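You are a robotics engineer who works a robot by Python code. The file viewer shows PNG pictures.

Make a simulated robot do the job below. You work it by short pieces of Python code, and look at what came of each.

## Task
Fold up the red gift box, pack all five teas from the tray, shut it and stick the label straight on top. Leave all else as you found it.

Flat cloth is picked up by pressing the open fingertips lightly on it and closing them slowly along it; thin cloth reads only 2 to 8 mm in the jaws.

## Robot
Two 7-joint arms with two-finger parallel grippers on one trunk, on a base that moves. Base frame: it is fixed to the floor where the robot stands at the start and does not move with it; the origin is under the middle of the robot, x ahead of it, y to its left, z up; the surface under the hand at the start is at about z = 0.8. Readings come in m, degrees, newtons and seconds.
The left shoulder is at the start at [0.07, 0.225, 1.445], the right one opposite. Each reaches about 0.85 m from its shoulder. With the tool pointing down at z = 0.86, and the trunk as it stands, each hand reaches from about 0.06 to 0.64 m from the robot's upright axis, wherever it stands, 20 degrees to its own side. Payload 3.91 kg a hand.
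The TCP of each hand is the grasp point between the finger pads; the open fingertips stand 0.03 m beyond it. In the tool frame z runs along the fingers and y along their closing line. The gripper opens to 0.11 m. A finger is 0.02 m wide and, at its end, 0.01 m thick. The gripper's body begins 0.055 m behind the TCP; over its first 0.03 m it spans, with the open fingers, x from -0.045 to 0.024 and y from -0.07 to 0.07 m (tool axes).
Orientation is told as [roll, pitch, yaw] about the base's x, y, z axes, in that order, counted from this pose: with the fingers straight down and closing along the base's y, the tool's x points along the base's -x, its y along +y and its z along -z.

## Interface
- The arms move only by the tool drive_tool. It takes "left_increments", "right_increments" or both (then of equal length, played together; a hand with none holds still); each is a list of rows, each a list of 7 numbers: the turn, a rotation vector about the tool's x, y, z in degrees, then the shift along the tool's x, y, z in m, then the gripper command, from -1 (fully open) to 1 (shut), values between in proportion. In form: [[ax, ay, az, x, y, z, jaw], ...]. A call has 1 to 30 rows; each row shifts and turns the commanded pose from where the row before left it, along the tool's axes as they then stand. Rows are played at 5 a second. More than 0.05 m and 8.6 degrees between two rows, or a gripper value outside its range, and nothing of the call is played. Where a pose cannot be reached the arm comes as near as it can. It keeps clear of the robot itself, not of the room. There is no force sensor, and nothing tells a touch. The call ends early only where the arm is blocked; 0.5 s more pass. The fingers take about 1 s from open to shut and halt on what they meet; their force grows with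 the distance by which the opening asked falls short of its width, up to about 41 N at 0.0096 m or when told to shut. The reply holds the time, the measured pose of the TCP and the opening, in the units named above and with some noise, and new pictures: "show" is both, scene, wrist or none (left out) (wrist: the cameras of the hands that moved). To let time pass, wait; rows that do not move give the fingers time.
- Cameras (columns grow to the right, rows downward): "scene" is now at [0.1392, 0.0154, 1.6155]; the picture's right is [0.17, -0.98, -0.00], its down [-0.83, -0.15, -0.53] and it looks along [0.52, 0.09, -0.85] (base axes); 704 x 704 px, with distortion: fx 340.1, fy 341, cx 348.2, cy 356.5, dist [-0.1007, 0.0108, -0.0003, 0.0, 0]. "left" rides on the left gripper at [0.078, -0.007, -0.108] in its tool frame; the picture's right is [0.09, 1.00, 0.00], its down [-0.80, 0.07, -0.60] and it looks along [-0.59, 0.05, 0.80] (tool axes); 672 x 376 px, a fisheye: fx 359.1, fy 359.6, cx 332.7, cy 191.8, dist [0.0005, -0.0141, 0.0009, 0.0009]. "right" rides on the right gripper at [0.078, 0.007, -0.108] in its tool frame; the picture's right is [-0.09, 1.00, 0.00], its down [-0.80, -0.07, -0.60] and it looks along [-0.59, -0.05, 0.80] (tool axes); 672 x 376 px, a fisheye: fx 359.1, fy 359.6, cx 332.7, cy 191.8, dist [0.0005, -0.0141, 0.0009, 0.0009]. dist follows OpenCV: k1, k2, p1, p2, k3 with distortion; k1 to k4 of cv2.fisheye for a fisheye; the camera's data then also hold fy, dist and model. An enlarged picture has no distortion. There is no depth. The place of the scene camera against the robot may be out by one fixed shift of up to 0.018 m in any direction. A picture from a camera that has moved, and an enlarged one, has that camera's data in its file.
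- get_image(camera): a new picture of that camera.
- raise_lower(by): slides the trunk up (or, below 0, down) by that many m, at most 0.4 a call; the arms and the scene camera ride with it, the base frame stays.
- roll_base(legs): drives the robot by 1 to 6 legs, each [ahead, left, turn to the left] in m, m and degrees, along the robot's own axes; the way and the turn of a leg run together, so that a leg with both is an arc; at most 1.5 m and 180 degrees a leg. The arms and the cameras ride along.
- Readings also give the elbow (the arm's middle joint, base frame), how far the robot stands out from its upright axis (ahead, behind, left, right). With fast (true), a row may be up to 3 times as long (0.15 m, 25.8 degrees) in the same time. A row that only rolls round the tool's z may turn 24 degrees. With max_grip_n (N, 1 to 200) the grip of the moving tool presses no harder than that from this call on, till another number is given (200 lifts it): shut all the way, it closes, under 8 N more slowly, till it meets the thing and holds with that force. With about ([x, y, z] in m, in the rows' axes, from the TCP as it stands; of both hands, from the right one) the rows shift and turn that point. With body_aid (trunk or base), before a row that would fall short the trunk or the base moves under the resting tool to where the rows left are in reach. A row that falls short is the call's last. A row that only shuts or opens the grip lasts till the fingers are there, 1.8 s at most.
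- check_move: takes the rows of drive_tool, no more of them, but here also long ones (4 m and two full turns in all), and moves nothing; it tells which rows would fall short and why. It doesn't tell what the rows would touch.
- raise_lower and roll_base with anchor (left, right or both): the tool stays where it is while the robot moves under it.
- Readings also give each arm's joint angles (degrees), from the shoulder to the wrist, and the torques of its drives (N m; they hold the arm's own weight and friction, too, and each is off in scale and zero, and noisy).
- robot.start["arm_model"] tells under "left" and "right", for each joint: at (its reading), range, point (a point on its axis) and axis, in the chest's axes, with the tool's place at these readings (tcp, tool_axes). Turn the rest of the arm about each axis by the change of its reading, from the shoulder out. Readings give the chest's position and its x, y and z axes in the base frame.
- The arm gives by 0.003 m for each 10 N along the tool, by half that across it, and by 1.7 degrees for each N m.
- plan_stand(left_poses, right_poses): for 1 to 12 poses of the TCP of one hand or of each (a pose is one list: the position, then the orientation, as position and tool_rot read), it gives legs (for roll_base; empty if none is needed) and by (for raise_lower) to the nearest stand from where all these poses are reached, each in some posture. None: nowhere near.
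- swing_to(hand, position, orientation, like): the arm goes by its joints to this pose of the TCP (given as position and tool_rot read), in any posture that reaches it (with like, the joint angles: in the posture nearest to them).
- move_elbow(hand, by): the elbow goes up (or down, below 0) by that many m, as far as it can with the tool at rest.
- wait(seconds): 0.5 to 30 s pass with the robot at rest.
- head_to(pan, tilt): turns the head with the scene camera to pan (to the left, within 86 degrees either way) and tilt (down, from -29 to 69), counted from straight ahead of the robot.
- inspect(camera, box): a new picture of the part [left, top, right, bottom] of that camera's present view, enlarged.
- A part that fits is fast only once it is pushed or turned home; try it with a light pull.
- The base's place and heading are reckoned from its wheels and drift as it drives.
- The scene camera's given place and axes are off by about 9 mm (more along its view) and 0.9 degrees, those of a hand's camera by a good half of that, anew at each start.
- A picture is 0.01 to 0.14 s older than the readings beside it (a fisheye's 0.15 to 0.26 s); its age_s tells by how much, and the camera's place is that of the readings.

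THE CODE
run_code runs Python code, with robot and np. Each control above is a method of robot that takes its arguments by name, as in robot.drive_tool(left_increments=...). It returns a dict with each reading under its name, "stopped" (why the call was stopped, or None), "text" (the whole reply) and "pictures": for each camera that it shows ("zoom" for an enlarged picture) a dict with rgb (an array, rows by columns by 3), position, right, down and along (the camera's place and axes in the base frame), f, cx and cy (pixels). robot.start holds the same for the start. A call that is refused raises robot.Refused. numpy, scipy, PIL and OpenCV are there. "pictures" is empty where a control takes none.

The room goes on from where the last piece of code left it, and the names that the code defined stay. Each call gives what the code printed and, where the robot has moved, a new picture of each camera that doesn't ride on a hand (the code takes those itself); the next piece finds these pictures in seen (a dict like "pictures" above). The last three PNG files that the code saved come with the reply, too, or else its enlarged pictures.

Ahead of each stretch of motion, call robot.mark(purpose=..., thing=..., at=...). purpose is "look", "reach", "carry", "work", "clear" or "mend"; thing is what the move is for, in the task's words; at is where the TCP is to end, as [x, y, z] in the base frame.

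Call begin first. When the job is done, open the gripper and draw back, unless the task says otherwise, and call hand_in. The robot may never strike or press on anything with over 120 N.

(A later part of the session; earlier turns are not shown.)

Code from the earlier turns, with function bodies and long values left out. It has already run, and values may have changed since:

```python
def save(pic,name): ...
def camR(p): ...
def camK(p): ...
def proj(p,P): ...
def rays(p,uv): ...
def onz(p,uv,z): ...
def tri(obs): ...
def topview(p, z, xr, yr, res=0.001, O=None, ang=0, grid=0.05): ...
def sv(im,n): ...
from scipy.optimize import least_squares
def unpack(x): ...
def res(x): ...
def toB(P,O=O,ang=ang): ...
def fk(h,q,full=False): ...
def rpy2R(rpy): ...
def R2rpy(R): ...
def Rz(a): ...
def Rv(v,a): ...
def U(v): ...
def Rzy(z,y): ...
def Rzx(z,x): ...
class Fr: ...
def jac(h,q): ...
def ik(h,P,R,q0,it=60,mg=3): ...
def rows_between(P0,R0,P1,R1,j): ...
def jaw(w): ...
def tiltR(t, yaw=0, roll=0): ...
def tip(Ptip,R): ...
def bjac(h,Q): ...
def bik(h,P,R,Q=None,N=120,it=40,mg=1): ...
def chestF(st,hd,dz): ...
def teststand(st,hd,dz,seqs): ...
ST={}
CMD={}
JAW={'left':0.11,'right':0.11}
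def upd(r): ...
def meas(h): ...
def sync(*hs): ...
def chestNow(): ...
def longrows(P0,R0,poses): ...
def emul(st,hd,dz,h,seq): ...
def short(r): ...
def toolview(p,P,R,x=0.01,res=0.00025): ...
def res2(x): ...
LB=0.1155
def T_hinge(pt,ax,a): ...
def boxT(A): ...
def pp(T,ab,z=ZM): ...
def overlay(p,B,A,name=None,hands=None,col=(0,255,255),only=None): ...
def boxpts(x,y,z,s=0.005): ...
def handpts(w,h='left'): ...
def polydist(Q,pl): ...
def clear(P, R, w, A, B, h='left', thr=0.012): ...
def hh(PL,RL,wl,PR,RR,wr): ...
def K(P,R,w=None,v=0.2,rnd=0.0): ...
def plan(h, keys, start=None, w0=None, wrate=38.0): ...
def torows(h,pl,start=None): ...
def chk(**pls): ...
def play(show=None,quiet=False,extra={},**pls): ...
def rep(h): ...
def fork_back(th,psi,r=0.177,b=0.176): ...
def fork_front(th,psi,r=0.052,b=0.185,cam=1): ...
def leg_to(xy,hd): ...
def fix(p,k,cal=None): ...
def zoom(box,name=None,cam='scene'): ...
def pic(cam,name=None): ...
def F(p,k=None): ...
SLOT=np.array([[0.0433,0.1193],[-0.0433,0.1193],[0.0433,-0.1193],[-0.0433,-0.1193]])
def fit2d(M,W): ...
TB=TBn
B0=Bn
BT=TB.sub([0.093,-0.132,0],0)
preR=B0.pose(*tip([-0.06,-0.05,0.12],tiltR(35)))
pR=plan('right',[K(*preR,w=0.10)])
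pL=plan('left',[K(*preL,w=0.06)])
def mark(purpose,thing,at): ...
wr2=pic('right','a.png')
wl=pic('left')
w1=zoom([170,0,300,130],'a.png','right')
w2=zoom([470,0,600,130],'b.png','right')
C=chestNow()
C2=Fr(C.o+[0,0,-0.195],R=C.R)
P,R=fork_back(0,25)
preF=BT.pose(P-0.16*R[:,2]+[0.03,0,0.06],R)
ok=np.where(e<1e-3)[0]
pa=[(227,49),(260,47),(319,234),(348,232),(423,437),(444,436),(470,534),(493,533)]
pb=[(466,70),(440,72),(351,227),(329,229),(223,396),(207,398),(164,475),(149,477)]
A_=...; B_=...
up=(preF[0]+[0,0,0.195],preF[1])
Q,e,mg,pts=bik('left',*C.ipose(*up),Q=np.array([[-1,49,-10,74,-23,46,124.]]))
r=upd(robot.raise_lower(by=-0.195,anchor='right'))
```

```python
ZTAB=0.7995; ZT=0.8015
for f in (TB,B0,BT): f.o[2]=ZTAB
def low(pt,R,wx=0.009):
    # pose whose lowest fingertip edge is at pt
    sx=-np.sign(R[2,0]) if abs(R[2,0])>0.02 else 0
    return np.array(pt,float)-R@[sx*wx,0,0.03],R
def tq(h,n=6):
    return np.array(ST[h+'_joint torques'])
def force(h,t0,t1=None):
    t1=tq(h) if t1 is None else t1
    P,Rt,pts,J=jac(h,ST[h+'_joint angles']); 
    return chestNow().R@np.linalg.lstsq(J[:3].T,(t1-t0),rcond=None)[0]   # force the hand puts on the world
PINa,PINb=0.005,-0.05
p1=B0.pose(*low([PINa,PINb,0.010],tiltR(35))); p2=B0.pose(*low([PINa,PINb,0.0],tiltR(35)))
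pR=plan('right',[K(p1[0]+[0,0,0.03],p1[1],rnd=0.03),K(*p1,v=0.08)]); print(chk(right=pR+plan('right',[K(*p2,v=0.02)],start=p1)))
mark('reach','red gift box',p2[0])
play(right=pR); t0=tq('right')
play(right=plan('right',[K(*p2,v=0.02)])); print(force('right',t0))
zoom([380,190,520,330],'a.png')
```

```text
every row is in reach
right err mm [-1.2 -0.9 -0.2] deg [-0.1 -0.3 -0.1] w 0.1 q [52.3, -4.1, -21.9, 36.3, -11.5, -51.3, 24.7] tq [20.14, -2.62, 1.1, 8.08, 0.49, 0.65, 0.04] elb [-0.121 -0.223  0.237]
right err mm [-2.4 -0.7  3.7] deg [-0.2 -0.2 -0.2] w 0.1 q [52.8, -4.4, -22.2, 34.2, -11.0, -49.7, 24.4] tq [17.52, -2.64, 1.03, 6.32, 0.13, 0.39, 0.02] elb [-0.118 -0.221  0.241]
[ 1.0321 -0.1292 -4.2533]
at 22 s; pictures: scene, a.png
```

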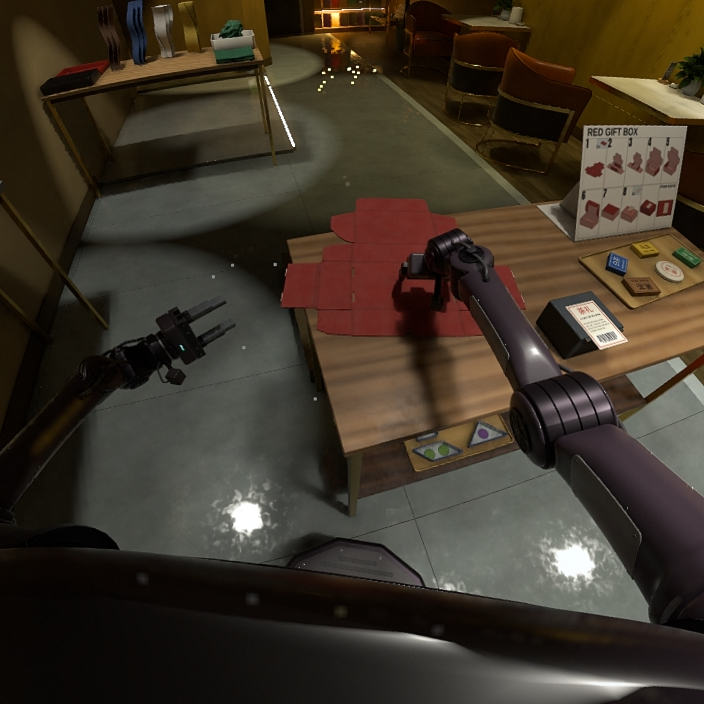

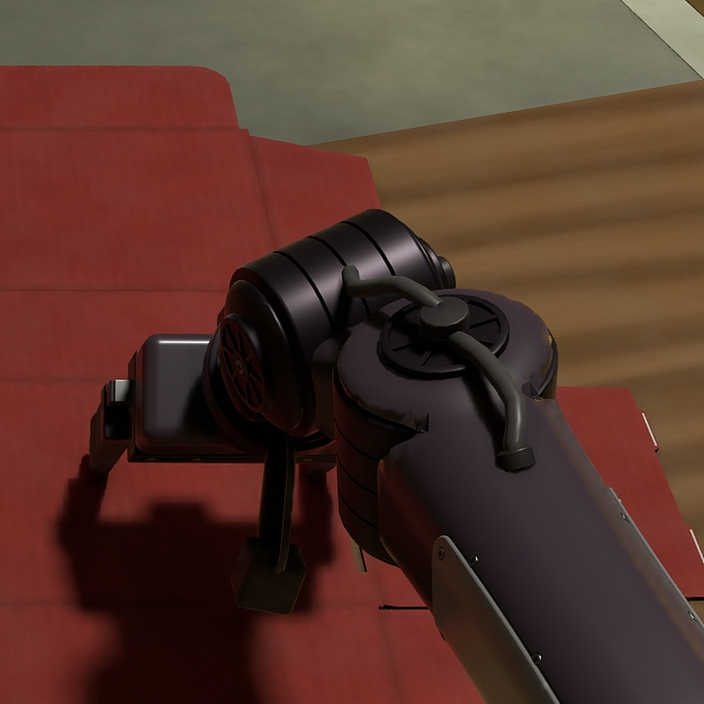

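```python
ZTAB=0.801; ZT=0.803
for f in (TB,B0,BT): f.o[2]=ZTAB
def Bat(f):
    o0=TB.inv(B0.o); o1=TB.inv(BT.o); g=1-(1-f)**1.6
    return TB.sub([o0[0]+(o1[0]-o0[0])*f,o0[1]+(o1[1]-o0[1])*g,0],(B0.ang-TB.ang)*(1-g))
def dragpose(f): return Bat(f).pose(*low([PINa,PINb,-0.0035],tiltR(35-8*f)))
mark('carry','red gift box',dragpose(1)[0])
pR=plan('right',[K(*dragpose(0),v=0.02)]+[K(*dragpose(f),v=0.08) for f in np.linspace(0.05,0.3,6)])
play(right=pR)
z=zoom([260,180,540,460]); overlay(F(z),Bat(0.3),{},'a.png')
```

```text
right err mm [0.3 0.1 6.2] deg [-0.6 -1.1 -0.3] w 0.1 q [33.3, 0.9, -21.1, 67.3, -19.0, -62.8, 26.1] tq [10.7, -2.5, 0.55, 4.25, -0.46, -0.89, 0.0] elb [-0.194 -0.221  0.163]
at 24 s; pictures: scene, a.png
```

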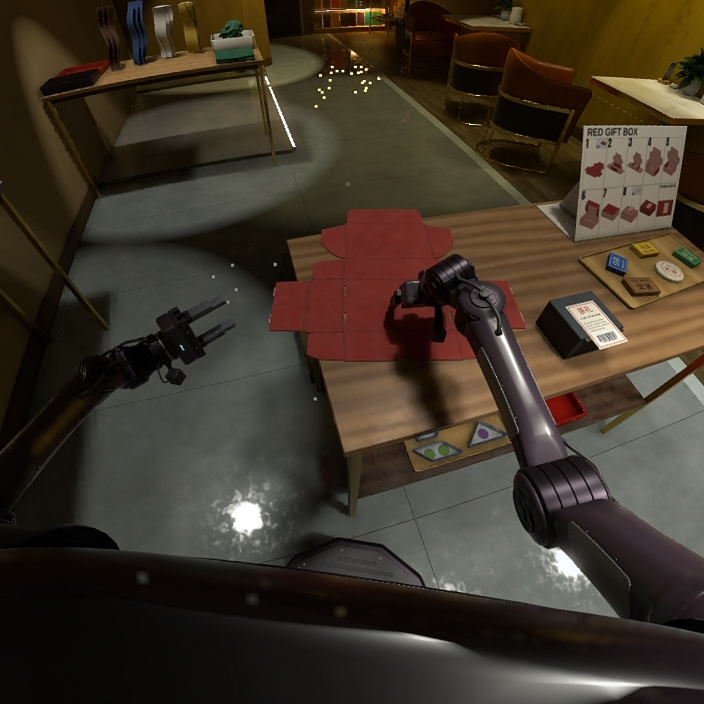

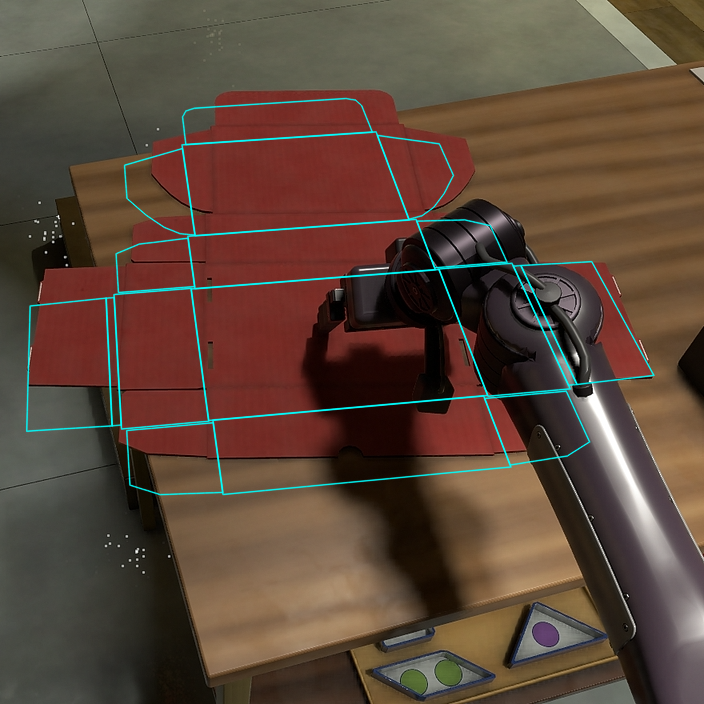

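```python
def fitflat(z,M,px):
    o,a,e_,sc=fit2d(M,onz(F(z),px,ZT)); print('res %.4f sc %.4f'%(e_,sc)); return Fr([o[0],o[1],ZTAB],a)
def tb(B): return np.round(TB.inv(B.o)[:2],4),round(B.ang-TB.ang,2)
B1=fitflat(z,[(-0.076,0.2865),(0.077,0.2865),(0.077,-0.2865),(-0.076,-0.2865),(-0.16,0.1232),(0.289,-0.184),SLOT[1]],[(29,385),(46,269),(607,263),(652,378),(208,456),(467,140),(210,355)])
print(tb(B1),tb(Bat(0.3)),tb(B0))
P,R=meas('right')
for s in (1,-1): print(B1.inv(P+R@[0.009,s*0.055,0.03]))
print(ST['right_joint torques'])
zoom([380,270,490,350],'a.png')
```

```text
res 0.0025 sc 0.9978
(array([ 0.3034, -0.2044]), np.float64(-14.38)) (array([ 0.2818, -0.1942]), np.float64(-8.74)) (array([ 0.3628, -0.2421]), np.float64(-15.46))
[-0.0177  0.0103  0.0029]
[-0.0075 -0.0992  0.0029]
[10.7, -2.5, 0.55, 4.25, -0.46, -0.89, 0.0]
at 24 s; pictures: a.png
```

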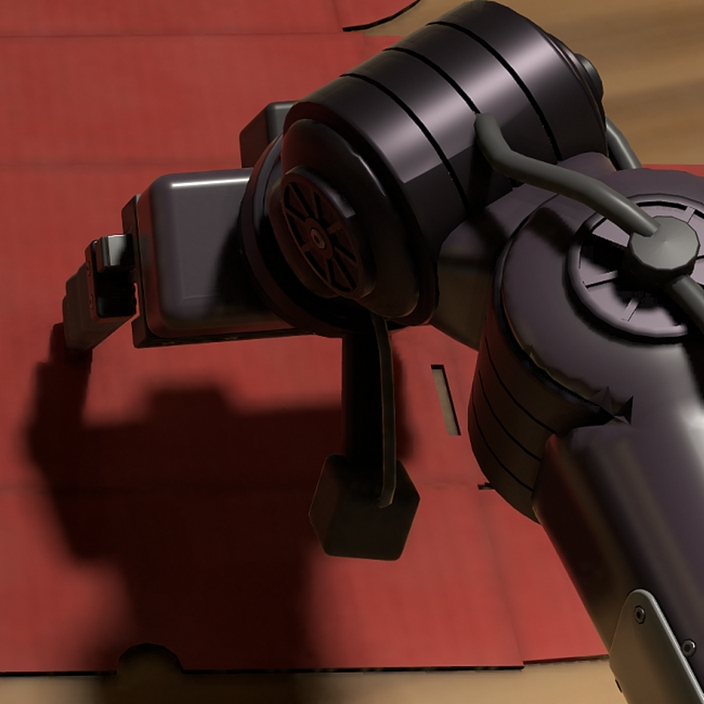

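```python
def sidegrip(psi=25,a=-0.02,b=0.268):
    d=np.array([np.sin(np.radians(psi)),-np.cos(np.radians(psi)),0]); return np.array([a,b,0.001]),Rzx(d,[-1,0,0])
G=sidegrip(); print(clear(*G,0.04,{},B1))
def Bmix(Ba,Bb,f): return Fr(Ba.o+(Bb.o-Ba.o)*f,Ba.ang+(Bb.ang-Ba.ang)*f)
g1=B1.pose(*G); pre=(g1[0]-0.06*g1[1][:,2],g1[1])
pL=plan('left',[K(*pre,w=0.04,v=0.15,rnd=0.03),K(*g1,v=0.08)])
pL2=plan('left',[K(*Bmix(B1,BT,f).pose(*G),v=0.12) for f in np.linspace(0.1,1,10)],start=g1)
pinT=BT.pose(*low([PINa,PINb,0.02],tiltR(27)))
P,R=CMD['right']
pR2=plan('right',[K(*pinT,v=0.12)],start=(P+[0,0,0.022],R))
print(chk(left=pL+pL2,right=[(P+[0,0,0.022],R,0.1)]*len(pL)+pR2))
print(TB.inv(g1[0]),TB.inv(CMD['left'][0]))
for f in np.linspace(0,1,6): print(TB.inv(Bmix(B1,BT,f).p([[-0.0765,-0.29,0],[0.0765,-0.29,0]]))[:,:2].ravel())
wl=pic('left'); overlay(F(wl),B1,{},'a.png')
```

```text
{}
every row is in reach
[0.3506 0.0602 0.001 ] [0.3143 0.1885 0.0552]
[ 0.1572 -0.4663  0.3055 -0.5043]
[ 0.1285 -0.4588  0.2784 -0.4894]
[ 0.1001 -0.4507  0.2514 -0.4736]
[ 0.072  -0.4418  0.2242 -0.4572]
[ 0.0441 -0.4323  0.1969 -0.44  ]
[ 0.0165 -0.422   0.1695 -0.422 ]
at 24 s; pictures: scene, a.png
```

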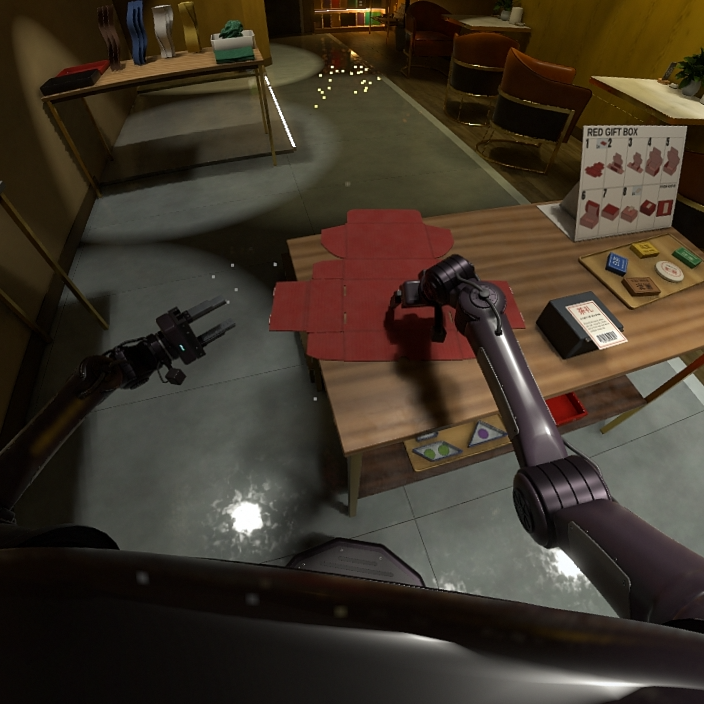

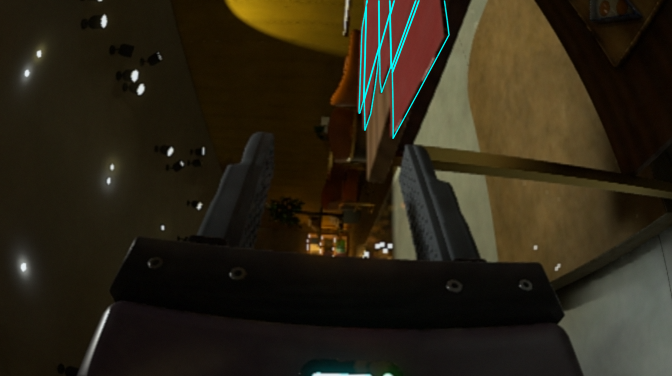

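```python
def grip(h,w,extra={},n=1):
    r=upd(robot.drive_tool(**{h+'_increments':[[0,0,0,0,0,0,jaw(w)]]*n},**extra)); JAW[h]=w; return ST[h+'_gripper_width']
mark('reach','red gift box',g1[0])
play(left=pL)
print(grip('left',0.0))
mark('carry','red gift box',BT.pose(*G)[0])
P,R=CMD['right']
pR2=plan('right',[K(P+[0,0,0.022],R,v=0.06),K(*pinT,v=0.12)])
pL2=[(*CMD['left'],0.0)]*2+plan('left',[K(*Bmix(B1,BT,f).pose(*G),v=0.11) for f in np.linspace(0.1,1,10)])
print(len(pL2),len(pR2))
play(left=pL2,right=pR2)
z=zoom([220,230,540,550]); overlay(F(z),BT,{},'a.png')
```

```text
left err mm [-0.  -0.6 -1.7] deg [ 0.1 -0.1 -0.1] w 0.0397 q [39.1, 33.5, -50.4, 34.3, -29.4, 61.9, 114.5] tq [19.29, 9.22, 3.56, 3.16, 0.46, 1.21, 0.02] elb [0.043 0.334 0.214]
0.0027
16 10
left err mm [0.9 0.9 2.9] deg [ 0.2 -0.1 -0.3] w 0.0023 q [-41.7, 42.9, -8.1, 105.0, -5.1, 39.5, 110.7] tq [0.67, 8.18, 2.68, 5.03, 0.48, 1.67, 0.02] elb [-0.215  0.502  0.227]
right err mm [-1.5  0.5 -0.8] deg [ 0.1 -0.1 -0.1] w 0.1 q [1.8, -4.1, -9.3, 109.7, -36.9, -84.7, 22.5] tq [9.18, -2.85, -0.32, 7.53, 0.29, 0.47, 0.05] elb [-0.324 -0.139  0.106]
at 31 s; pictures: scene, a.png
```

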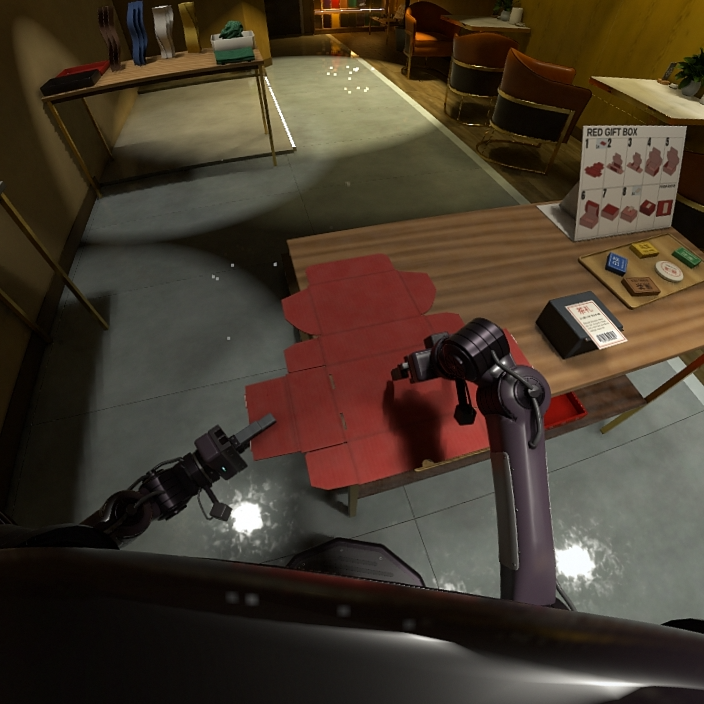

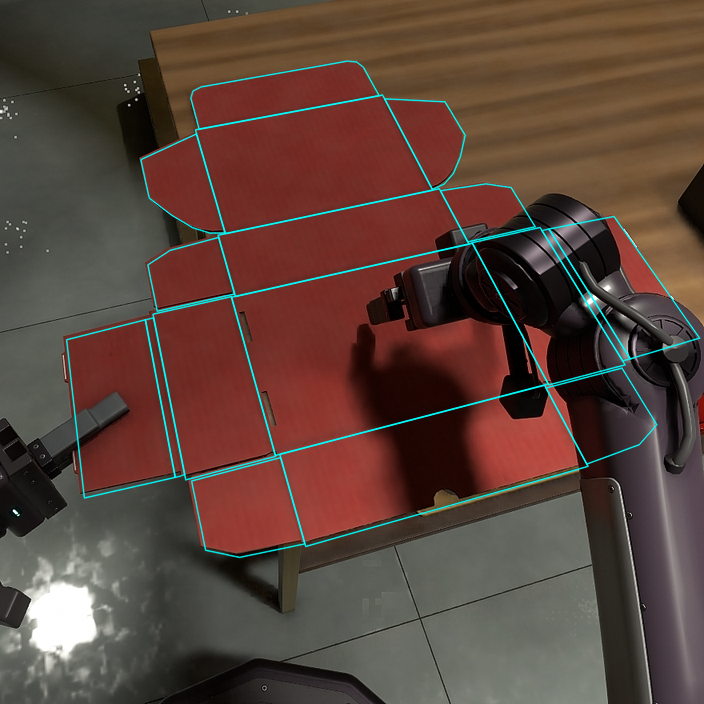

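```python
def fitA(ob,B,A,free,pr=True):
    def mk(x):
        A2=dict(A); o=B.o.copy(); an=B.ang
        for n,v in zip(free,x):
            if n=='x': o[0]+=v/1000
            elif n=='y': o[1]+=v/1000
            elif n=='z': o[2]+=v/1000
            elif n=='yaw': an+=v
            else: A2[n]=A.get(n,0)+v
        return Fr(o,an),A2
    def rs(x):
        B2,A2=mk(x); T=boxT(A2)
        return np.concatenate([proj(F(p),B2.p(pp(T[k],ab)))[0]-uv for p,k,ab,uv in ob]+[0.01*x])
    s=least_squares(rs,np.zeros(len(free)),loss='soft_l1',f_scale=2); B2,A2=mk(s.x)
    if pr: print(tb(B2),{k:round(v,1) for k,v in A2.items()},'res',np.round(s.fun[:-len(free)]).astype(int))
    return B2,A2
save(z,'a.png')
B,A=fitA([(z,'base',SLOT[0],(244,327)),(z,'base',SLOT[1],(269,408)),(z,'iL',(0.0765,0.2865),(64,338)),(z,'iL',(-0.0765,0.2865),(81,492)),(z,'dL',(0.289,0.184),(140,157)),(z,'dR',(0.289,-0.184),(446,100))],BT,{},['x','y','yaw'])
FB=fork_back(0,25)
R_=FB[1]
pL=plan('left',[K(*CMD['left'],w=0.035,v=0.1)|{'t':0.4},K(*B.pose([0.0,0.29,0.001],R_),w=0.04,v=0.12,rnd=0.02),K(*B.pose([0.235,0.275,0.001],R_),rnd=0.04),K(*B.pose(*FB),v=0.1,w=0.03)])
for P,R,w in pL: print(np.round(B.inv(P),3),round(w,3),clear(*B.ipose(P,R),w,{},B,thr=0.012))
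pin=B.pose(*low([PINa,PINb,-0.0035],tiltR(27)))
pR=plan('right',[K(*pin,v=0.04)])
print(chk(left=pL,right=pR))
```

```text
(array([ 0.0952, -0.1302]), np.float64(-0.41)) {} res [ 2 -1  0  0  0 -2 -1  1  0  0 -1  1]
[-0.024  0.266  0.001] 0.017 {'fing:iL': 8.2}
[-0.024  0.266  0.001] 0.034 {}
[-0.008  0.281  0.001] 0.038 {}
[0.018 0.289 0.001] 0.04 {}
[0.055 0.286 0.001] 0.04 {}
[0.094 0.284 0.001] 0.04 {}
[0.132 0.282 0.001] 0.04 {}
[0.17  0.279 0.001] 0.04 {}
[0.204 0.277 0.001] 0.04 {}
[0.224 0.269 0.001] 0.039 {}
[0.238 0.253 0.001] 0.038 {}
[0.246 0.232 0.001] 0.036 {}
[0.25  0.213 0.001] 0.034 {}
[0.255 0.195 0.001] 0.032 {}
[0.259 0.176 0.001] 0.03 {}
every row is in reach
at 31 s; pictures: scene, a.png
```

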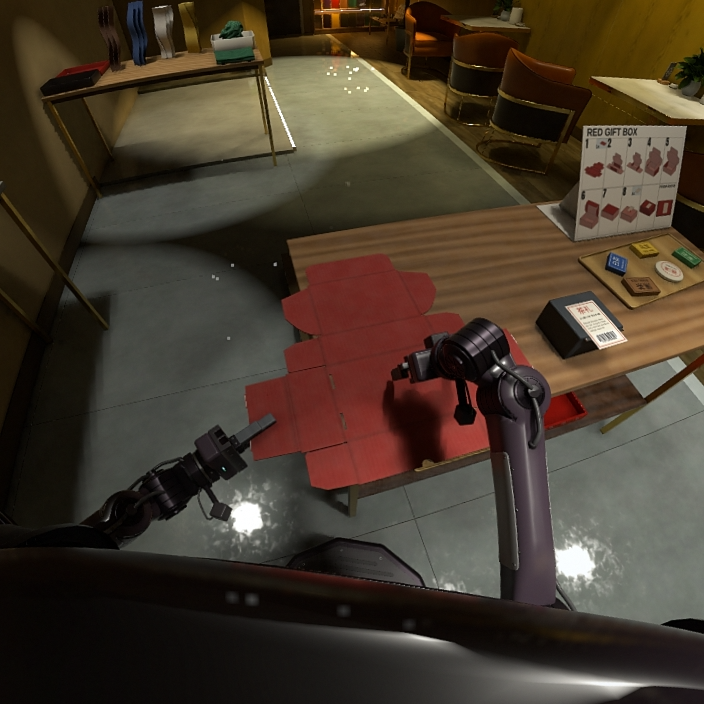

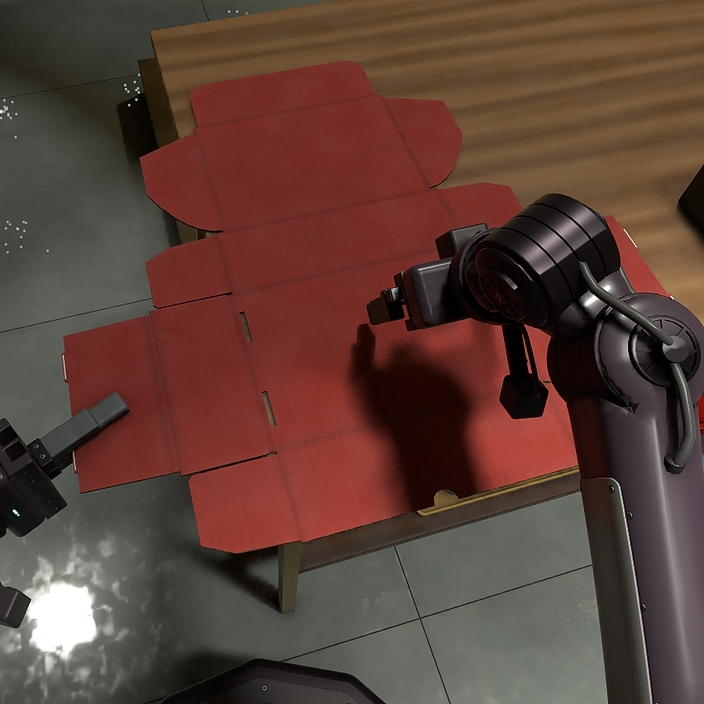

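```python
mark('reach','red gift box lid',B.pose(*FB)[0])
t0=tq('right')
r=play(right=pR,left=[(*CMD['left'],0.035)]*len(pR)); print(force('right',t0))
pL=plan('left',[K(*B.pose([0.0,0.29,0.001],R_),w=0.04,v=0.12,rnd=0.02),K(*B.pose([0.235,0.275,0.001],R_),rnd=0.04),K(*B.pose(*FB),v=0.1,w=0.02)])
play(left=pL)
print(grip('left',0.007))
wl=pic('left'); overlay(F(wl),B,{},'a.png'); zoom([220,240,380,400],'b.png')
```

```text
right err mm [-2.8 -0.6  6.6] deg [-0.2 -0.7  0.2] w 0.0999 q [1.6, -0.3, -11.9, 107.7, -34.9, -80.4, 24.2] tq [3.43, -1.17, 0.03, 2.5, -0.09, -0.63, 0.01] elb [-0.33  -0.156  0.107]
left err mm [1.  1.3 3.5] deg [ 0.2 -0.1 -0.3] w 0.0352 q [-41.2, 42.8, -8.3, 104.6, -5.3, 39.5, 110.8] tq [0.66, 7.2, 2.43, 5.04, 0.47, 1.49, -0.03] elb [-0.215  0.498  0.224]
[ -1.5449   0.6023 -11.7455]
left err mm [ 0.9  0.5 -0.1] deg [-0.   0.1 -0.1] w 0.0202 q [24.1, 31.5, -29.3, 51.0, -23.9, 41.8, 113.7] tq [17.02, 9.63, 3.74, 4.82, 0.58, 1.21, 0.06] elb [-0.006  0.349  0.172]
0.0066
at 36 s; pictures: scene, a.png, b.png
```

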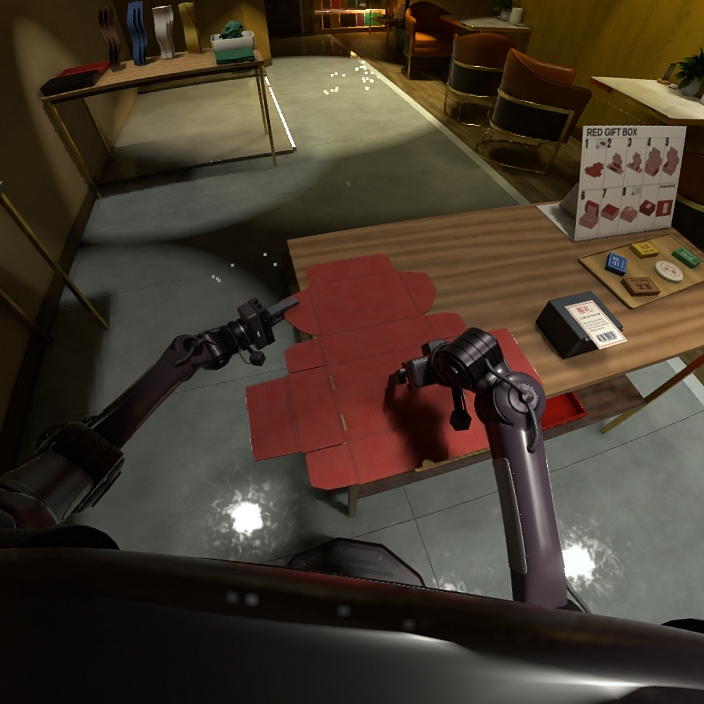

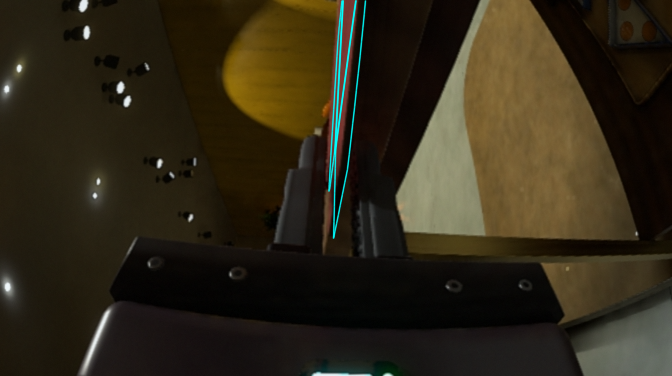

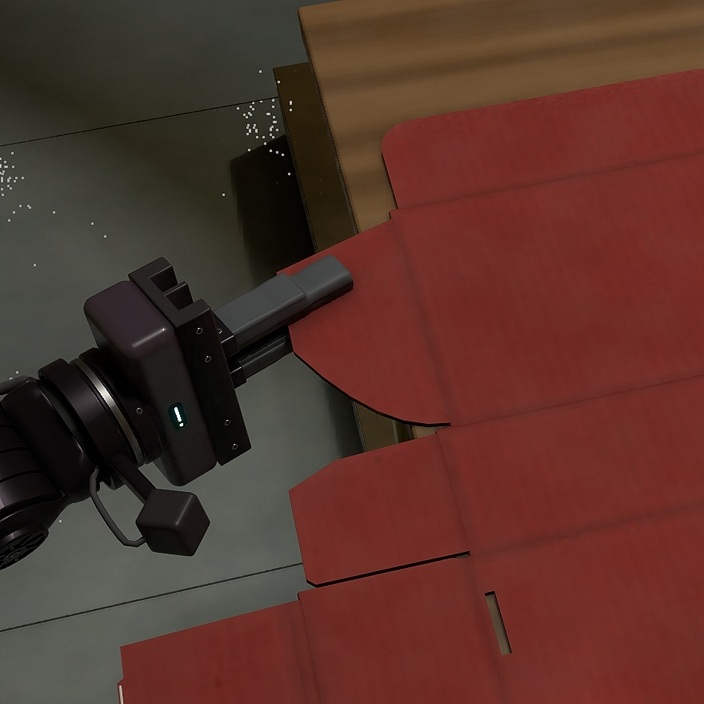

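```python
psi_b=lambda t: np.interp(t,[0,40,80,125],[25,10,-18,-30])
full=plan('left',[K(*B.pose(*fork_back(t,psi_b(t))),v=0.1) for t in range(5,111,5)],wrate=30); print(chk(left=full))
mark('work','red gift box back wall',B.pose(*fork_back(105,psi_b(105)))[0])
play(left=plan('left',[K(*B.pose(*fork_back(t,psi_b(t))),v=0.1) for t in range(5,51,5)],wrate=30)); rep('right')
z=zoom([220,220,540,540]); overlay(F(z),B,{'back':50},'a.png')
```

```text
every row is in reach
left err mm [2.  1.2 0.2] deg [ 0.1 -0.   0.2] w 0.007 q [30.1, 53.8, -44.6, 77.2, -19.3, 50.6, 86.2] tq [15.34, 10.44, 5.01, 3.76, 0.5, 1.86, 0.01] elb [0.013 0.435 0.249]
right err mm [-2.7 -0.6  6.6] deg [-0.2 -0.6  0.3] w 0.0999 q [1.4, -0.5, -11.7, 108.1, -35.1, -80.6, 24.1] tq [3.51, -0.83, 0.12, 2.29, 0.06, -0.53, 0.03] elb [-0.332 -0.154  0.103]
at 38 s; pictures: scene, a.png
```

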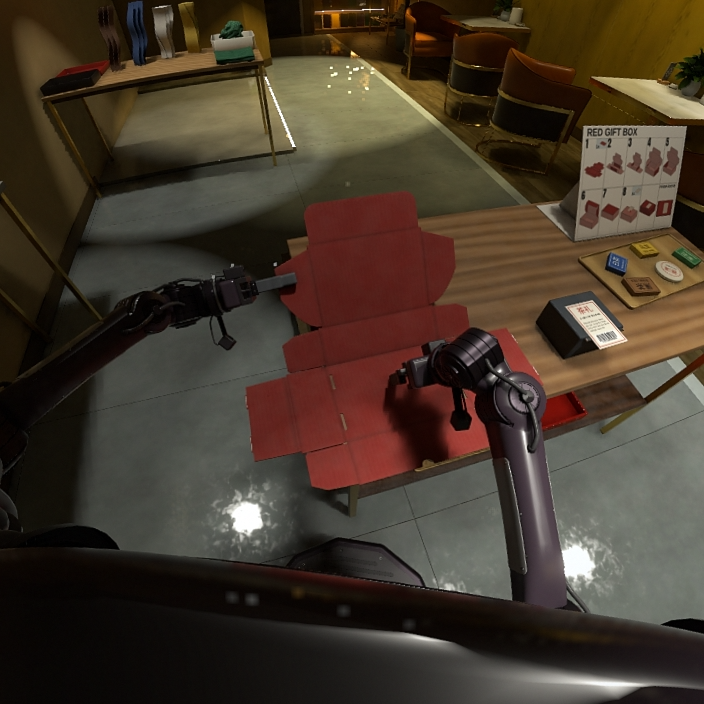

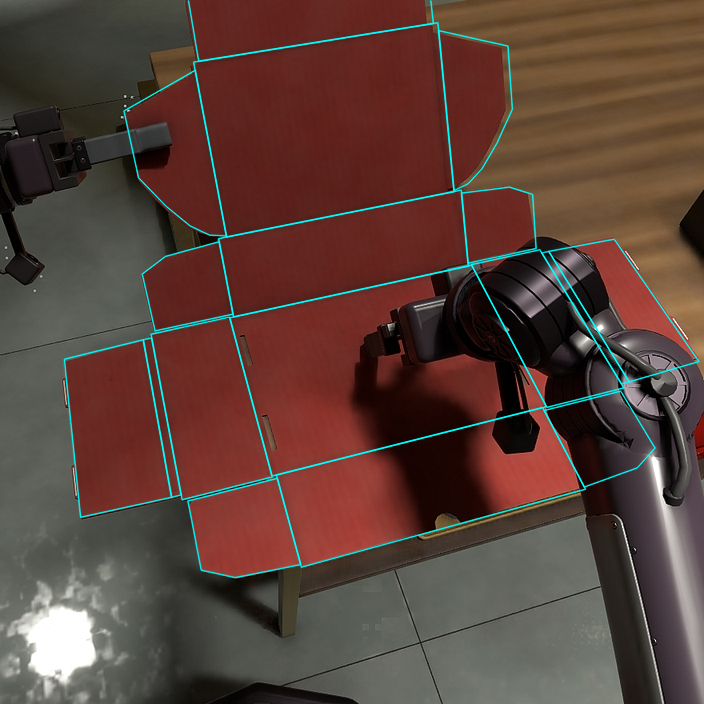

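```python
print(clear(*B.ipose(*meas('right')),0.1,{'back':108},B,'right',0.03))
play(left=plan('left',[K(*B.pose(*fork_back(t,psi_b(t))),v=0.1) for t in list(range(55,106,5))+[108]],wrate=30)); rep('right')
z=zoom([220,200,540,520]); overlay(F(z),B,{'back':108},'a.png')
print(grip('left',0.11))
z=zoom([220,200,540,520],'b.png'); wl=pic('left'); overlay(F(wl),B,{'back':95},'c.png')
```

```text
{'fing:base': 1.4, 'fing:oR': 15.6, 'fing:table': 2.7}
left err mm [-1.2  1.1  0.4] deg [0.6 0.2 0. ] w 0.0067 q [29.0, 86.3, -55.1, 129.9, -11.1, 8.2, 45.1] tq [9.64, 11.1, 5.22, 2.69, 1.16, 0.97, -0.06] elb [-0.029  0.525  0.379]
right err mm [-2.8 -0.6  6.6] deg [-0.2 -0.7  0.3] w 0.0999 q [1.5, -0.4, -11.8, 107.9, -35.0, -80.5, 24.1] tq [3.65, -0.49, 0.0, 2.61, 0.09, -0.68, 0.08] elb [-0.331 -0.157  0.107]
0.1099
at 42 s; pictures: scene, a.png, b.png, c.png
```

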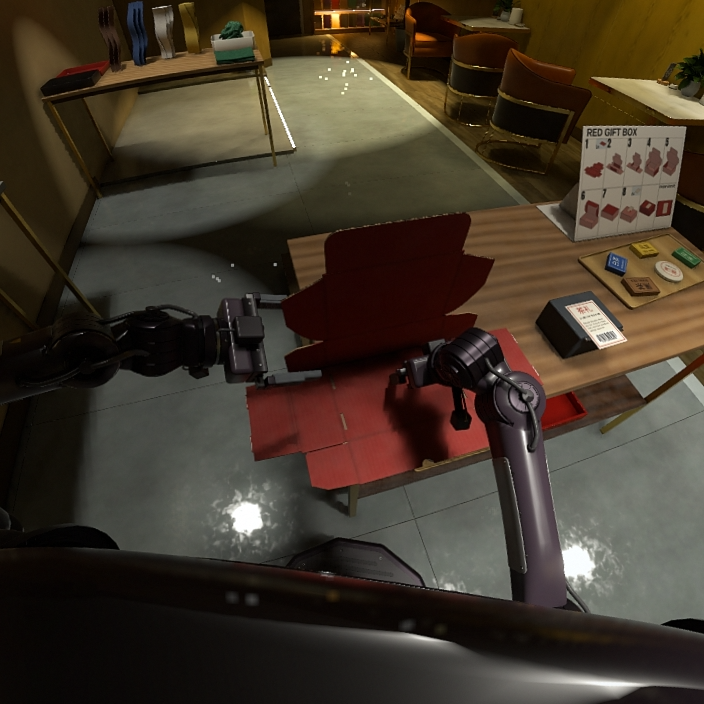

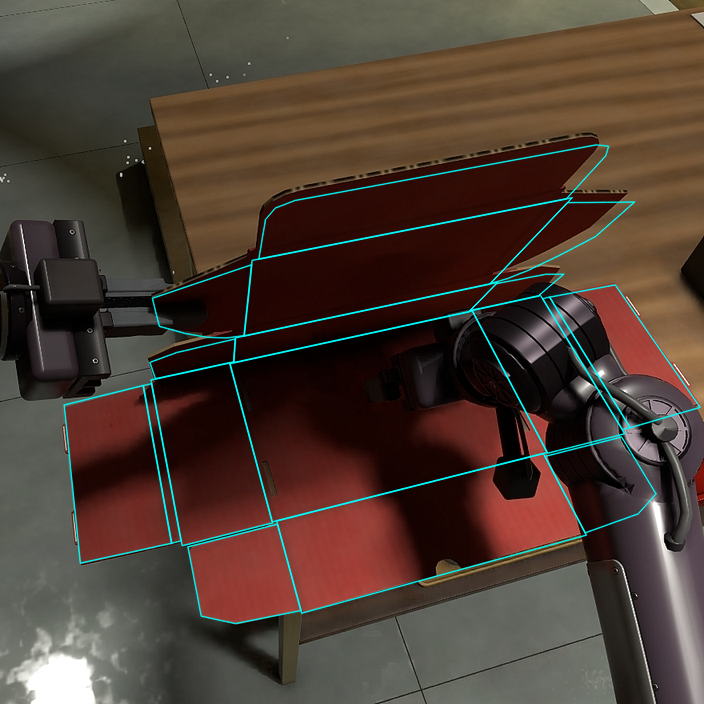

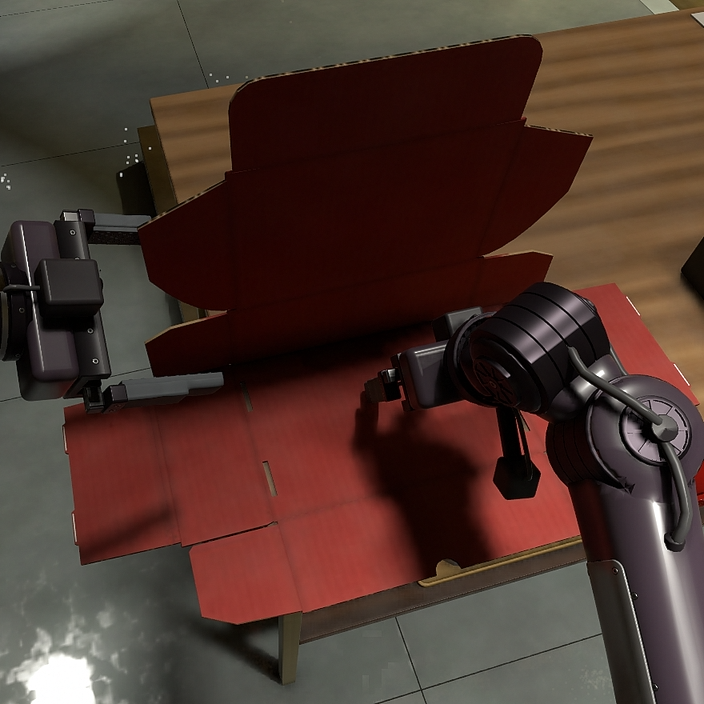

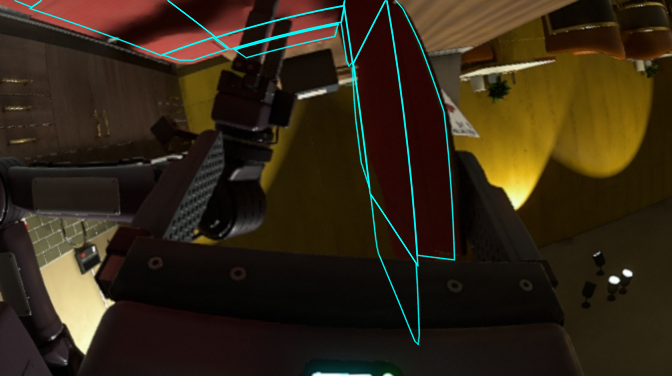

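```python
ob=[(z,'lid',(0.32,LB),(225,172)),(z,'lid',(0.32,-LB),(526,119)),(z,'dL',(0.289,0.184),(139,230)),(z,'dR',(0.289,-0.184),(592,137)),(z,'ebL',(0.1423,0.1995),(146,343)),(z,'ebR',(0.1423,-0.1995),(552,255)),(z,'lid',(0.162,LB),(228,311)),(z,'lid',(0.162,-LB),(484,255)),(z,'base',SLOT[1],(270,478)),(z,'iL',(-0.0765,0.2865),(81,563))]
B2,A=fitA(ob,B,{'back':92},['back','lid','x','y','yaw'])
print(clear(*B.ipose(*meas('left')),0.11,A,B))
zoom([380,110,560,290],'a.png','left')
```

```text
(array([ 0.0975, -0.1301]), np.float64(0.3)) {'back': np.float64(90.0), 'lid': np.float64(0.9)} res [ 1  2  1 -1 -4 -6  2 -1 -2  1  0 -1  8 -1 -7  3 -1 -1  0  1]
{'fing:dL': 0.0}
at 42 s; pictures: a.png
```

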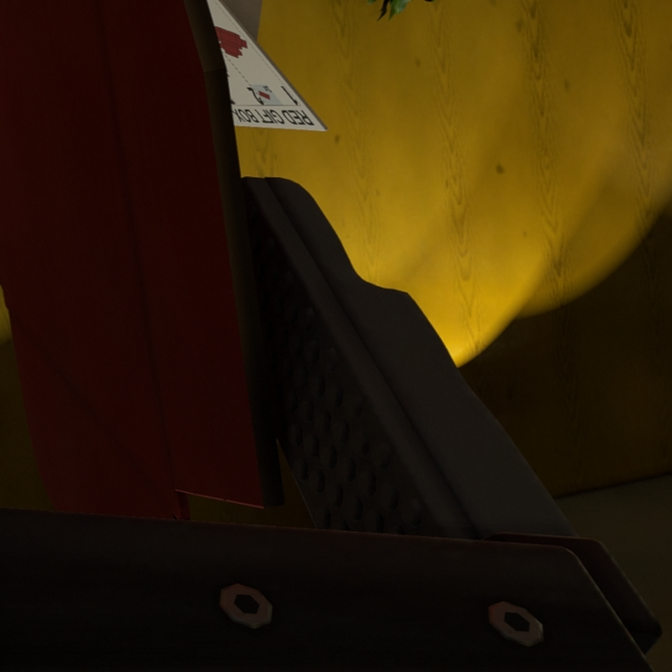

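```python
mark('work','red gift box back wall',B.pose(*fork_back(86,psi_b(86)))[0])
play(left=plan('left',[K(*B.pose(*fork_back(t,psi_b(t))),v=0.08) for t in (102,96,90,86)],wrate=25))
z=zoom([220,170,540,490],'b.png'); zoom([300,60,600,330],'a.png','left')
overlay(F(z),B,{'back':80},'c.png')
```

```text
left err mm [-0.1  0.7  1.1] deg [ 0.2 -0.  -0.4] w 0.1099 q [38.4, 76.0, -54.9, 110.4, -22.9, 28.8, 62.5] tq [12.19, 11.19, 6.37, 2.19, 1.19, 0.77, -0.04] elb [-0.005  0.499  0.341]
at 44 s; pictures: scene, b.png, a.png, c.png
```

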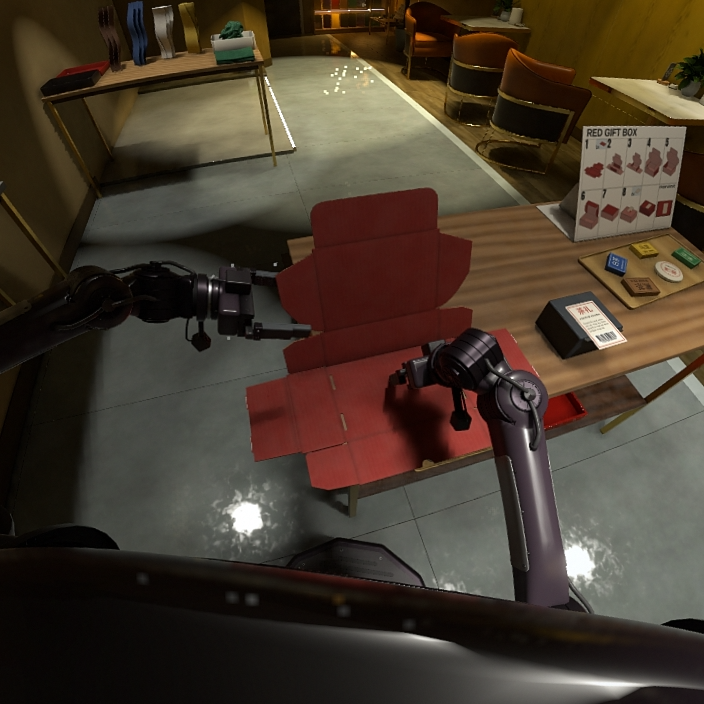

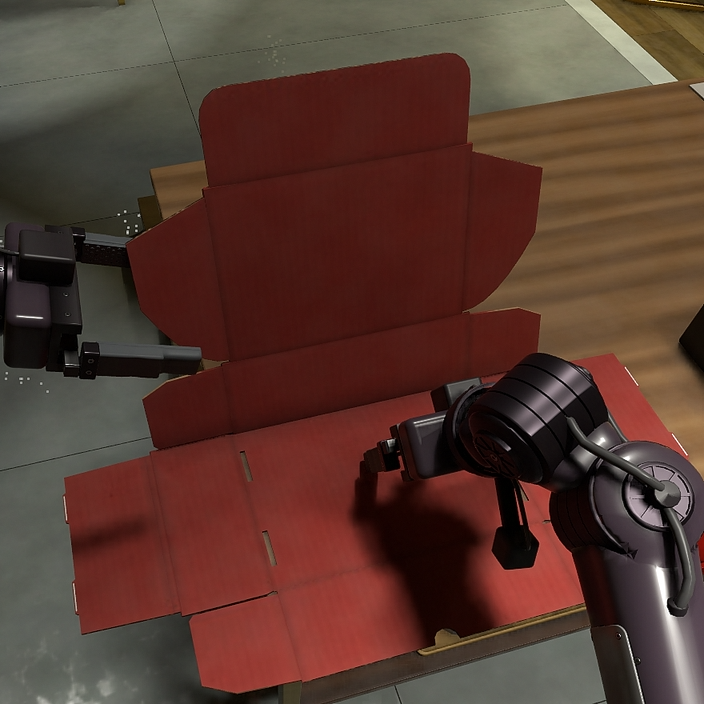

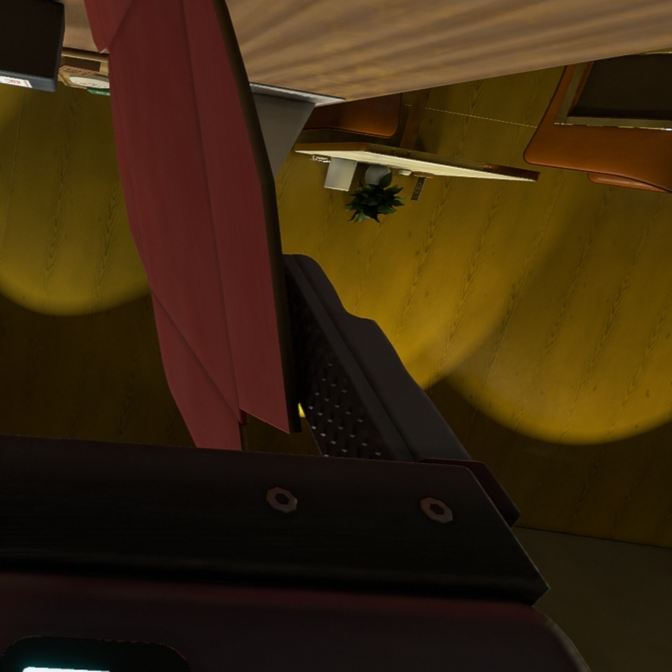

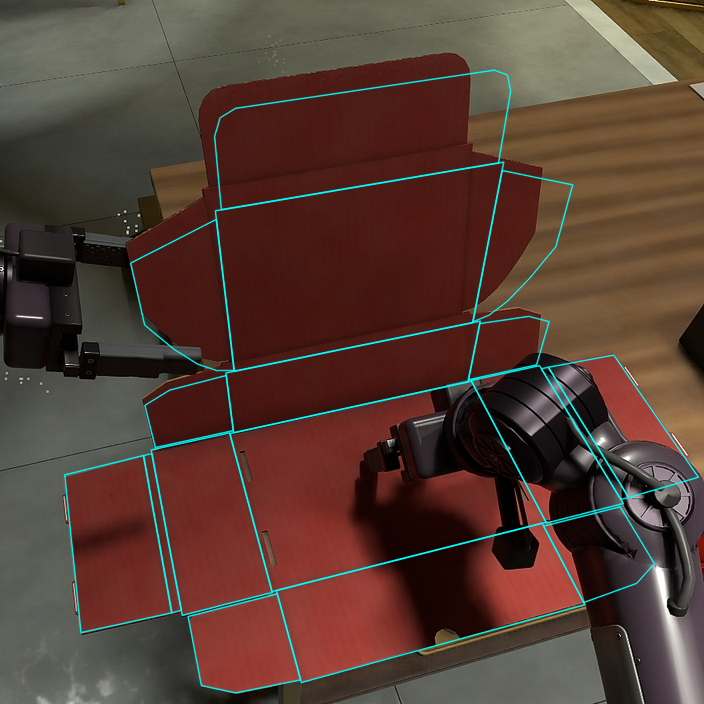

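```python
ob=[(z,'lid',(0.32,LB),(203,187)),(z,'lid',(0.32,-LB),(471,143)),(z,'dL',(0.289,0.184),(128,243)),(z,'dR',(0.289,-0.184),(543,168)),(z,'ebL',(0.1423,0.1995),(143,399)),(z,'ebR',(0.1423,-0.1995),(540,316)),(z,'lid',(0.162,LB),(228,361)),(z,'lid',(0.162,-LB),(464,312)),(z,'base',SLOT[1],(269,548)),(z,'base',SLOT[0],(245,466)),(z,'iL',(-0.0765,0.2865),(81,633))]
B2,A=fitA(ob,B,{'back':72},['back','lid','x','y','yaw'])
print(clear(*B.ipose(*meas('left')),0.11,A,B))
zz=zoom([380,110,560,290],None,'left'); im=(255*(zz['rgb']/255.)**0.5).astype(np.uint8); sv(im,'a.png')
```

```text
(array([ 0.0947, -0.1297]), np.float64(-0.13)) {'back': np.float64(68.3), 'lid': np.float64(-0.2)} res [-1  0  2 -1 -4 -3  0 -1 -1 -1  1 -1  1  0  0  1  0  0  1  0 -1  1]
{'fing:dL': 0.1}
at 44 s; pictures: a.png
```

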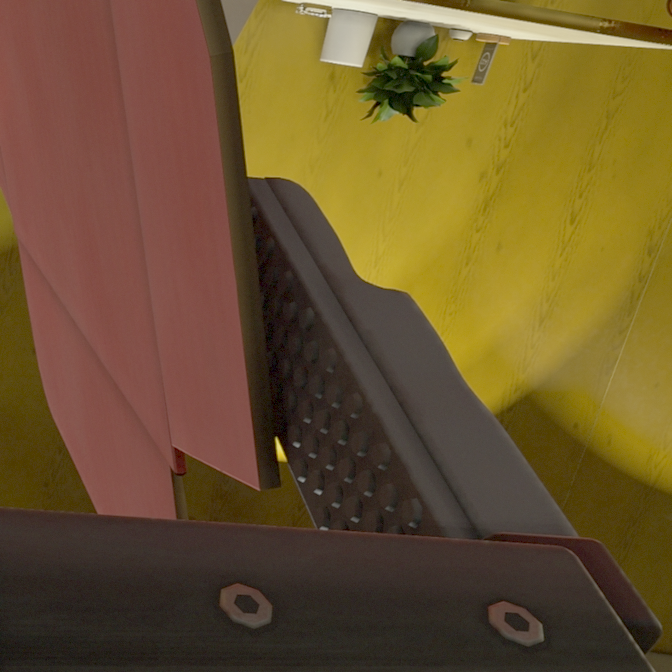

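```python
mark('work','red gift box back wall',B.pose(*fork_back(62,psi_b(62)))[0])
play(left=plan('left',[K(*B.pose(*fork_back(t,psi_b(t))),v=0.08) for t in (80,74,68,62)],wrate=25))
z=zoom([220,170,540,490],'b.png'); zz=zoom([300,60,600,330],None,'left'); sv((255*(zz['rgb']/255.)**0.5).astype(np.uint8),'a.png')
```

```text
left err mm [ 0.8 -0.   1.1] deg [ 0.4  0.5 -0.1] w 0.1096 q [35.1, 61.6, -50.6, 86.8, -21.3, 46.7, 78.4] tq [16.31, 10.84, 6.32, 2.75, 1.06, 0.91, -0.05] elb [0.016 0.456 0.282]
at 45 s; pictures: scene, b.png, a.png
```

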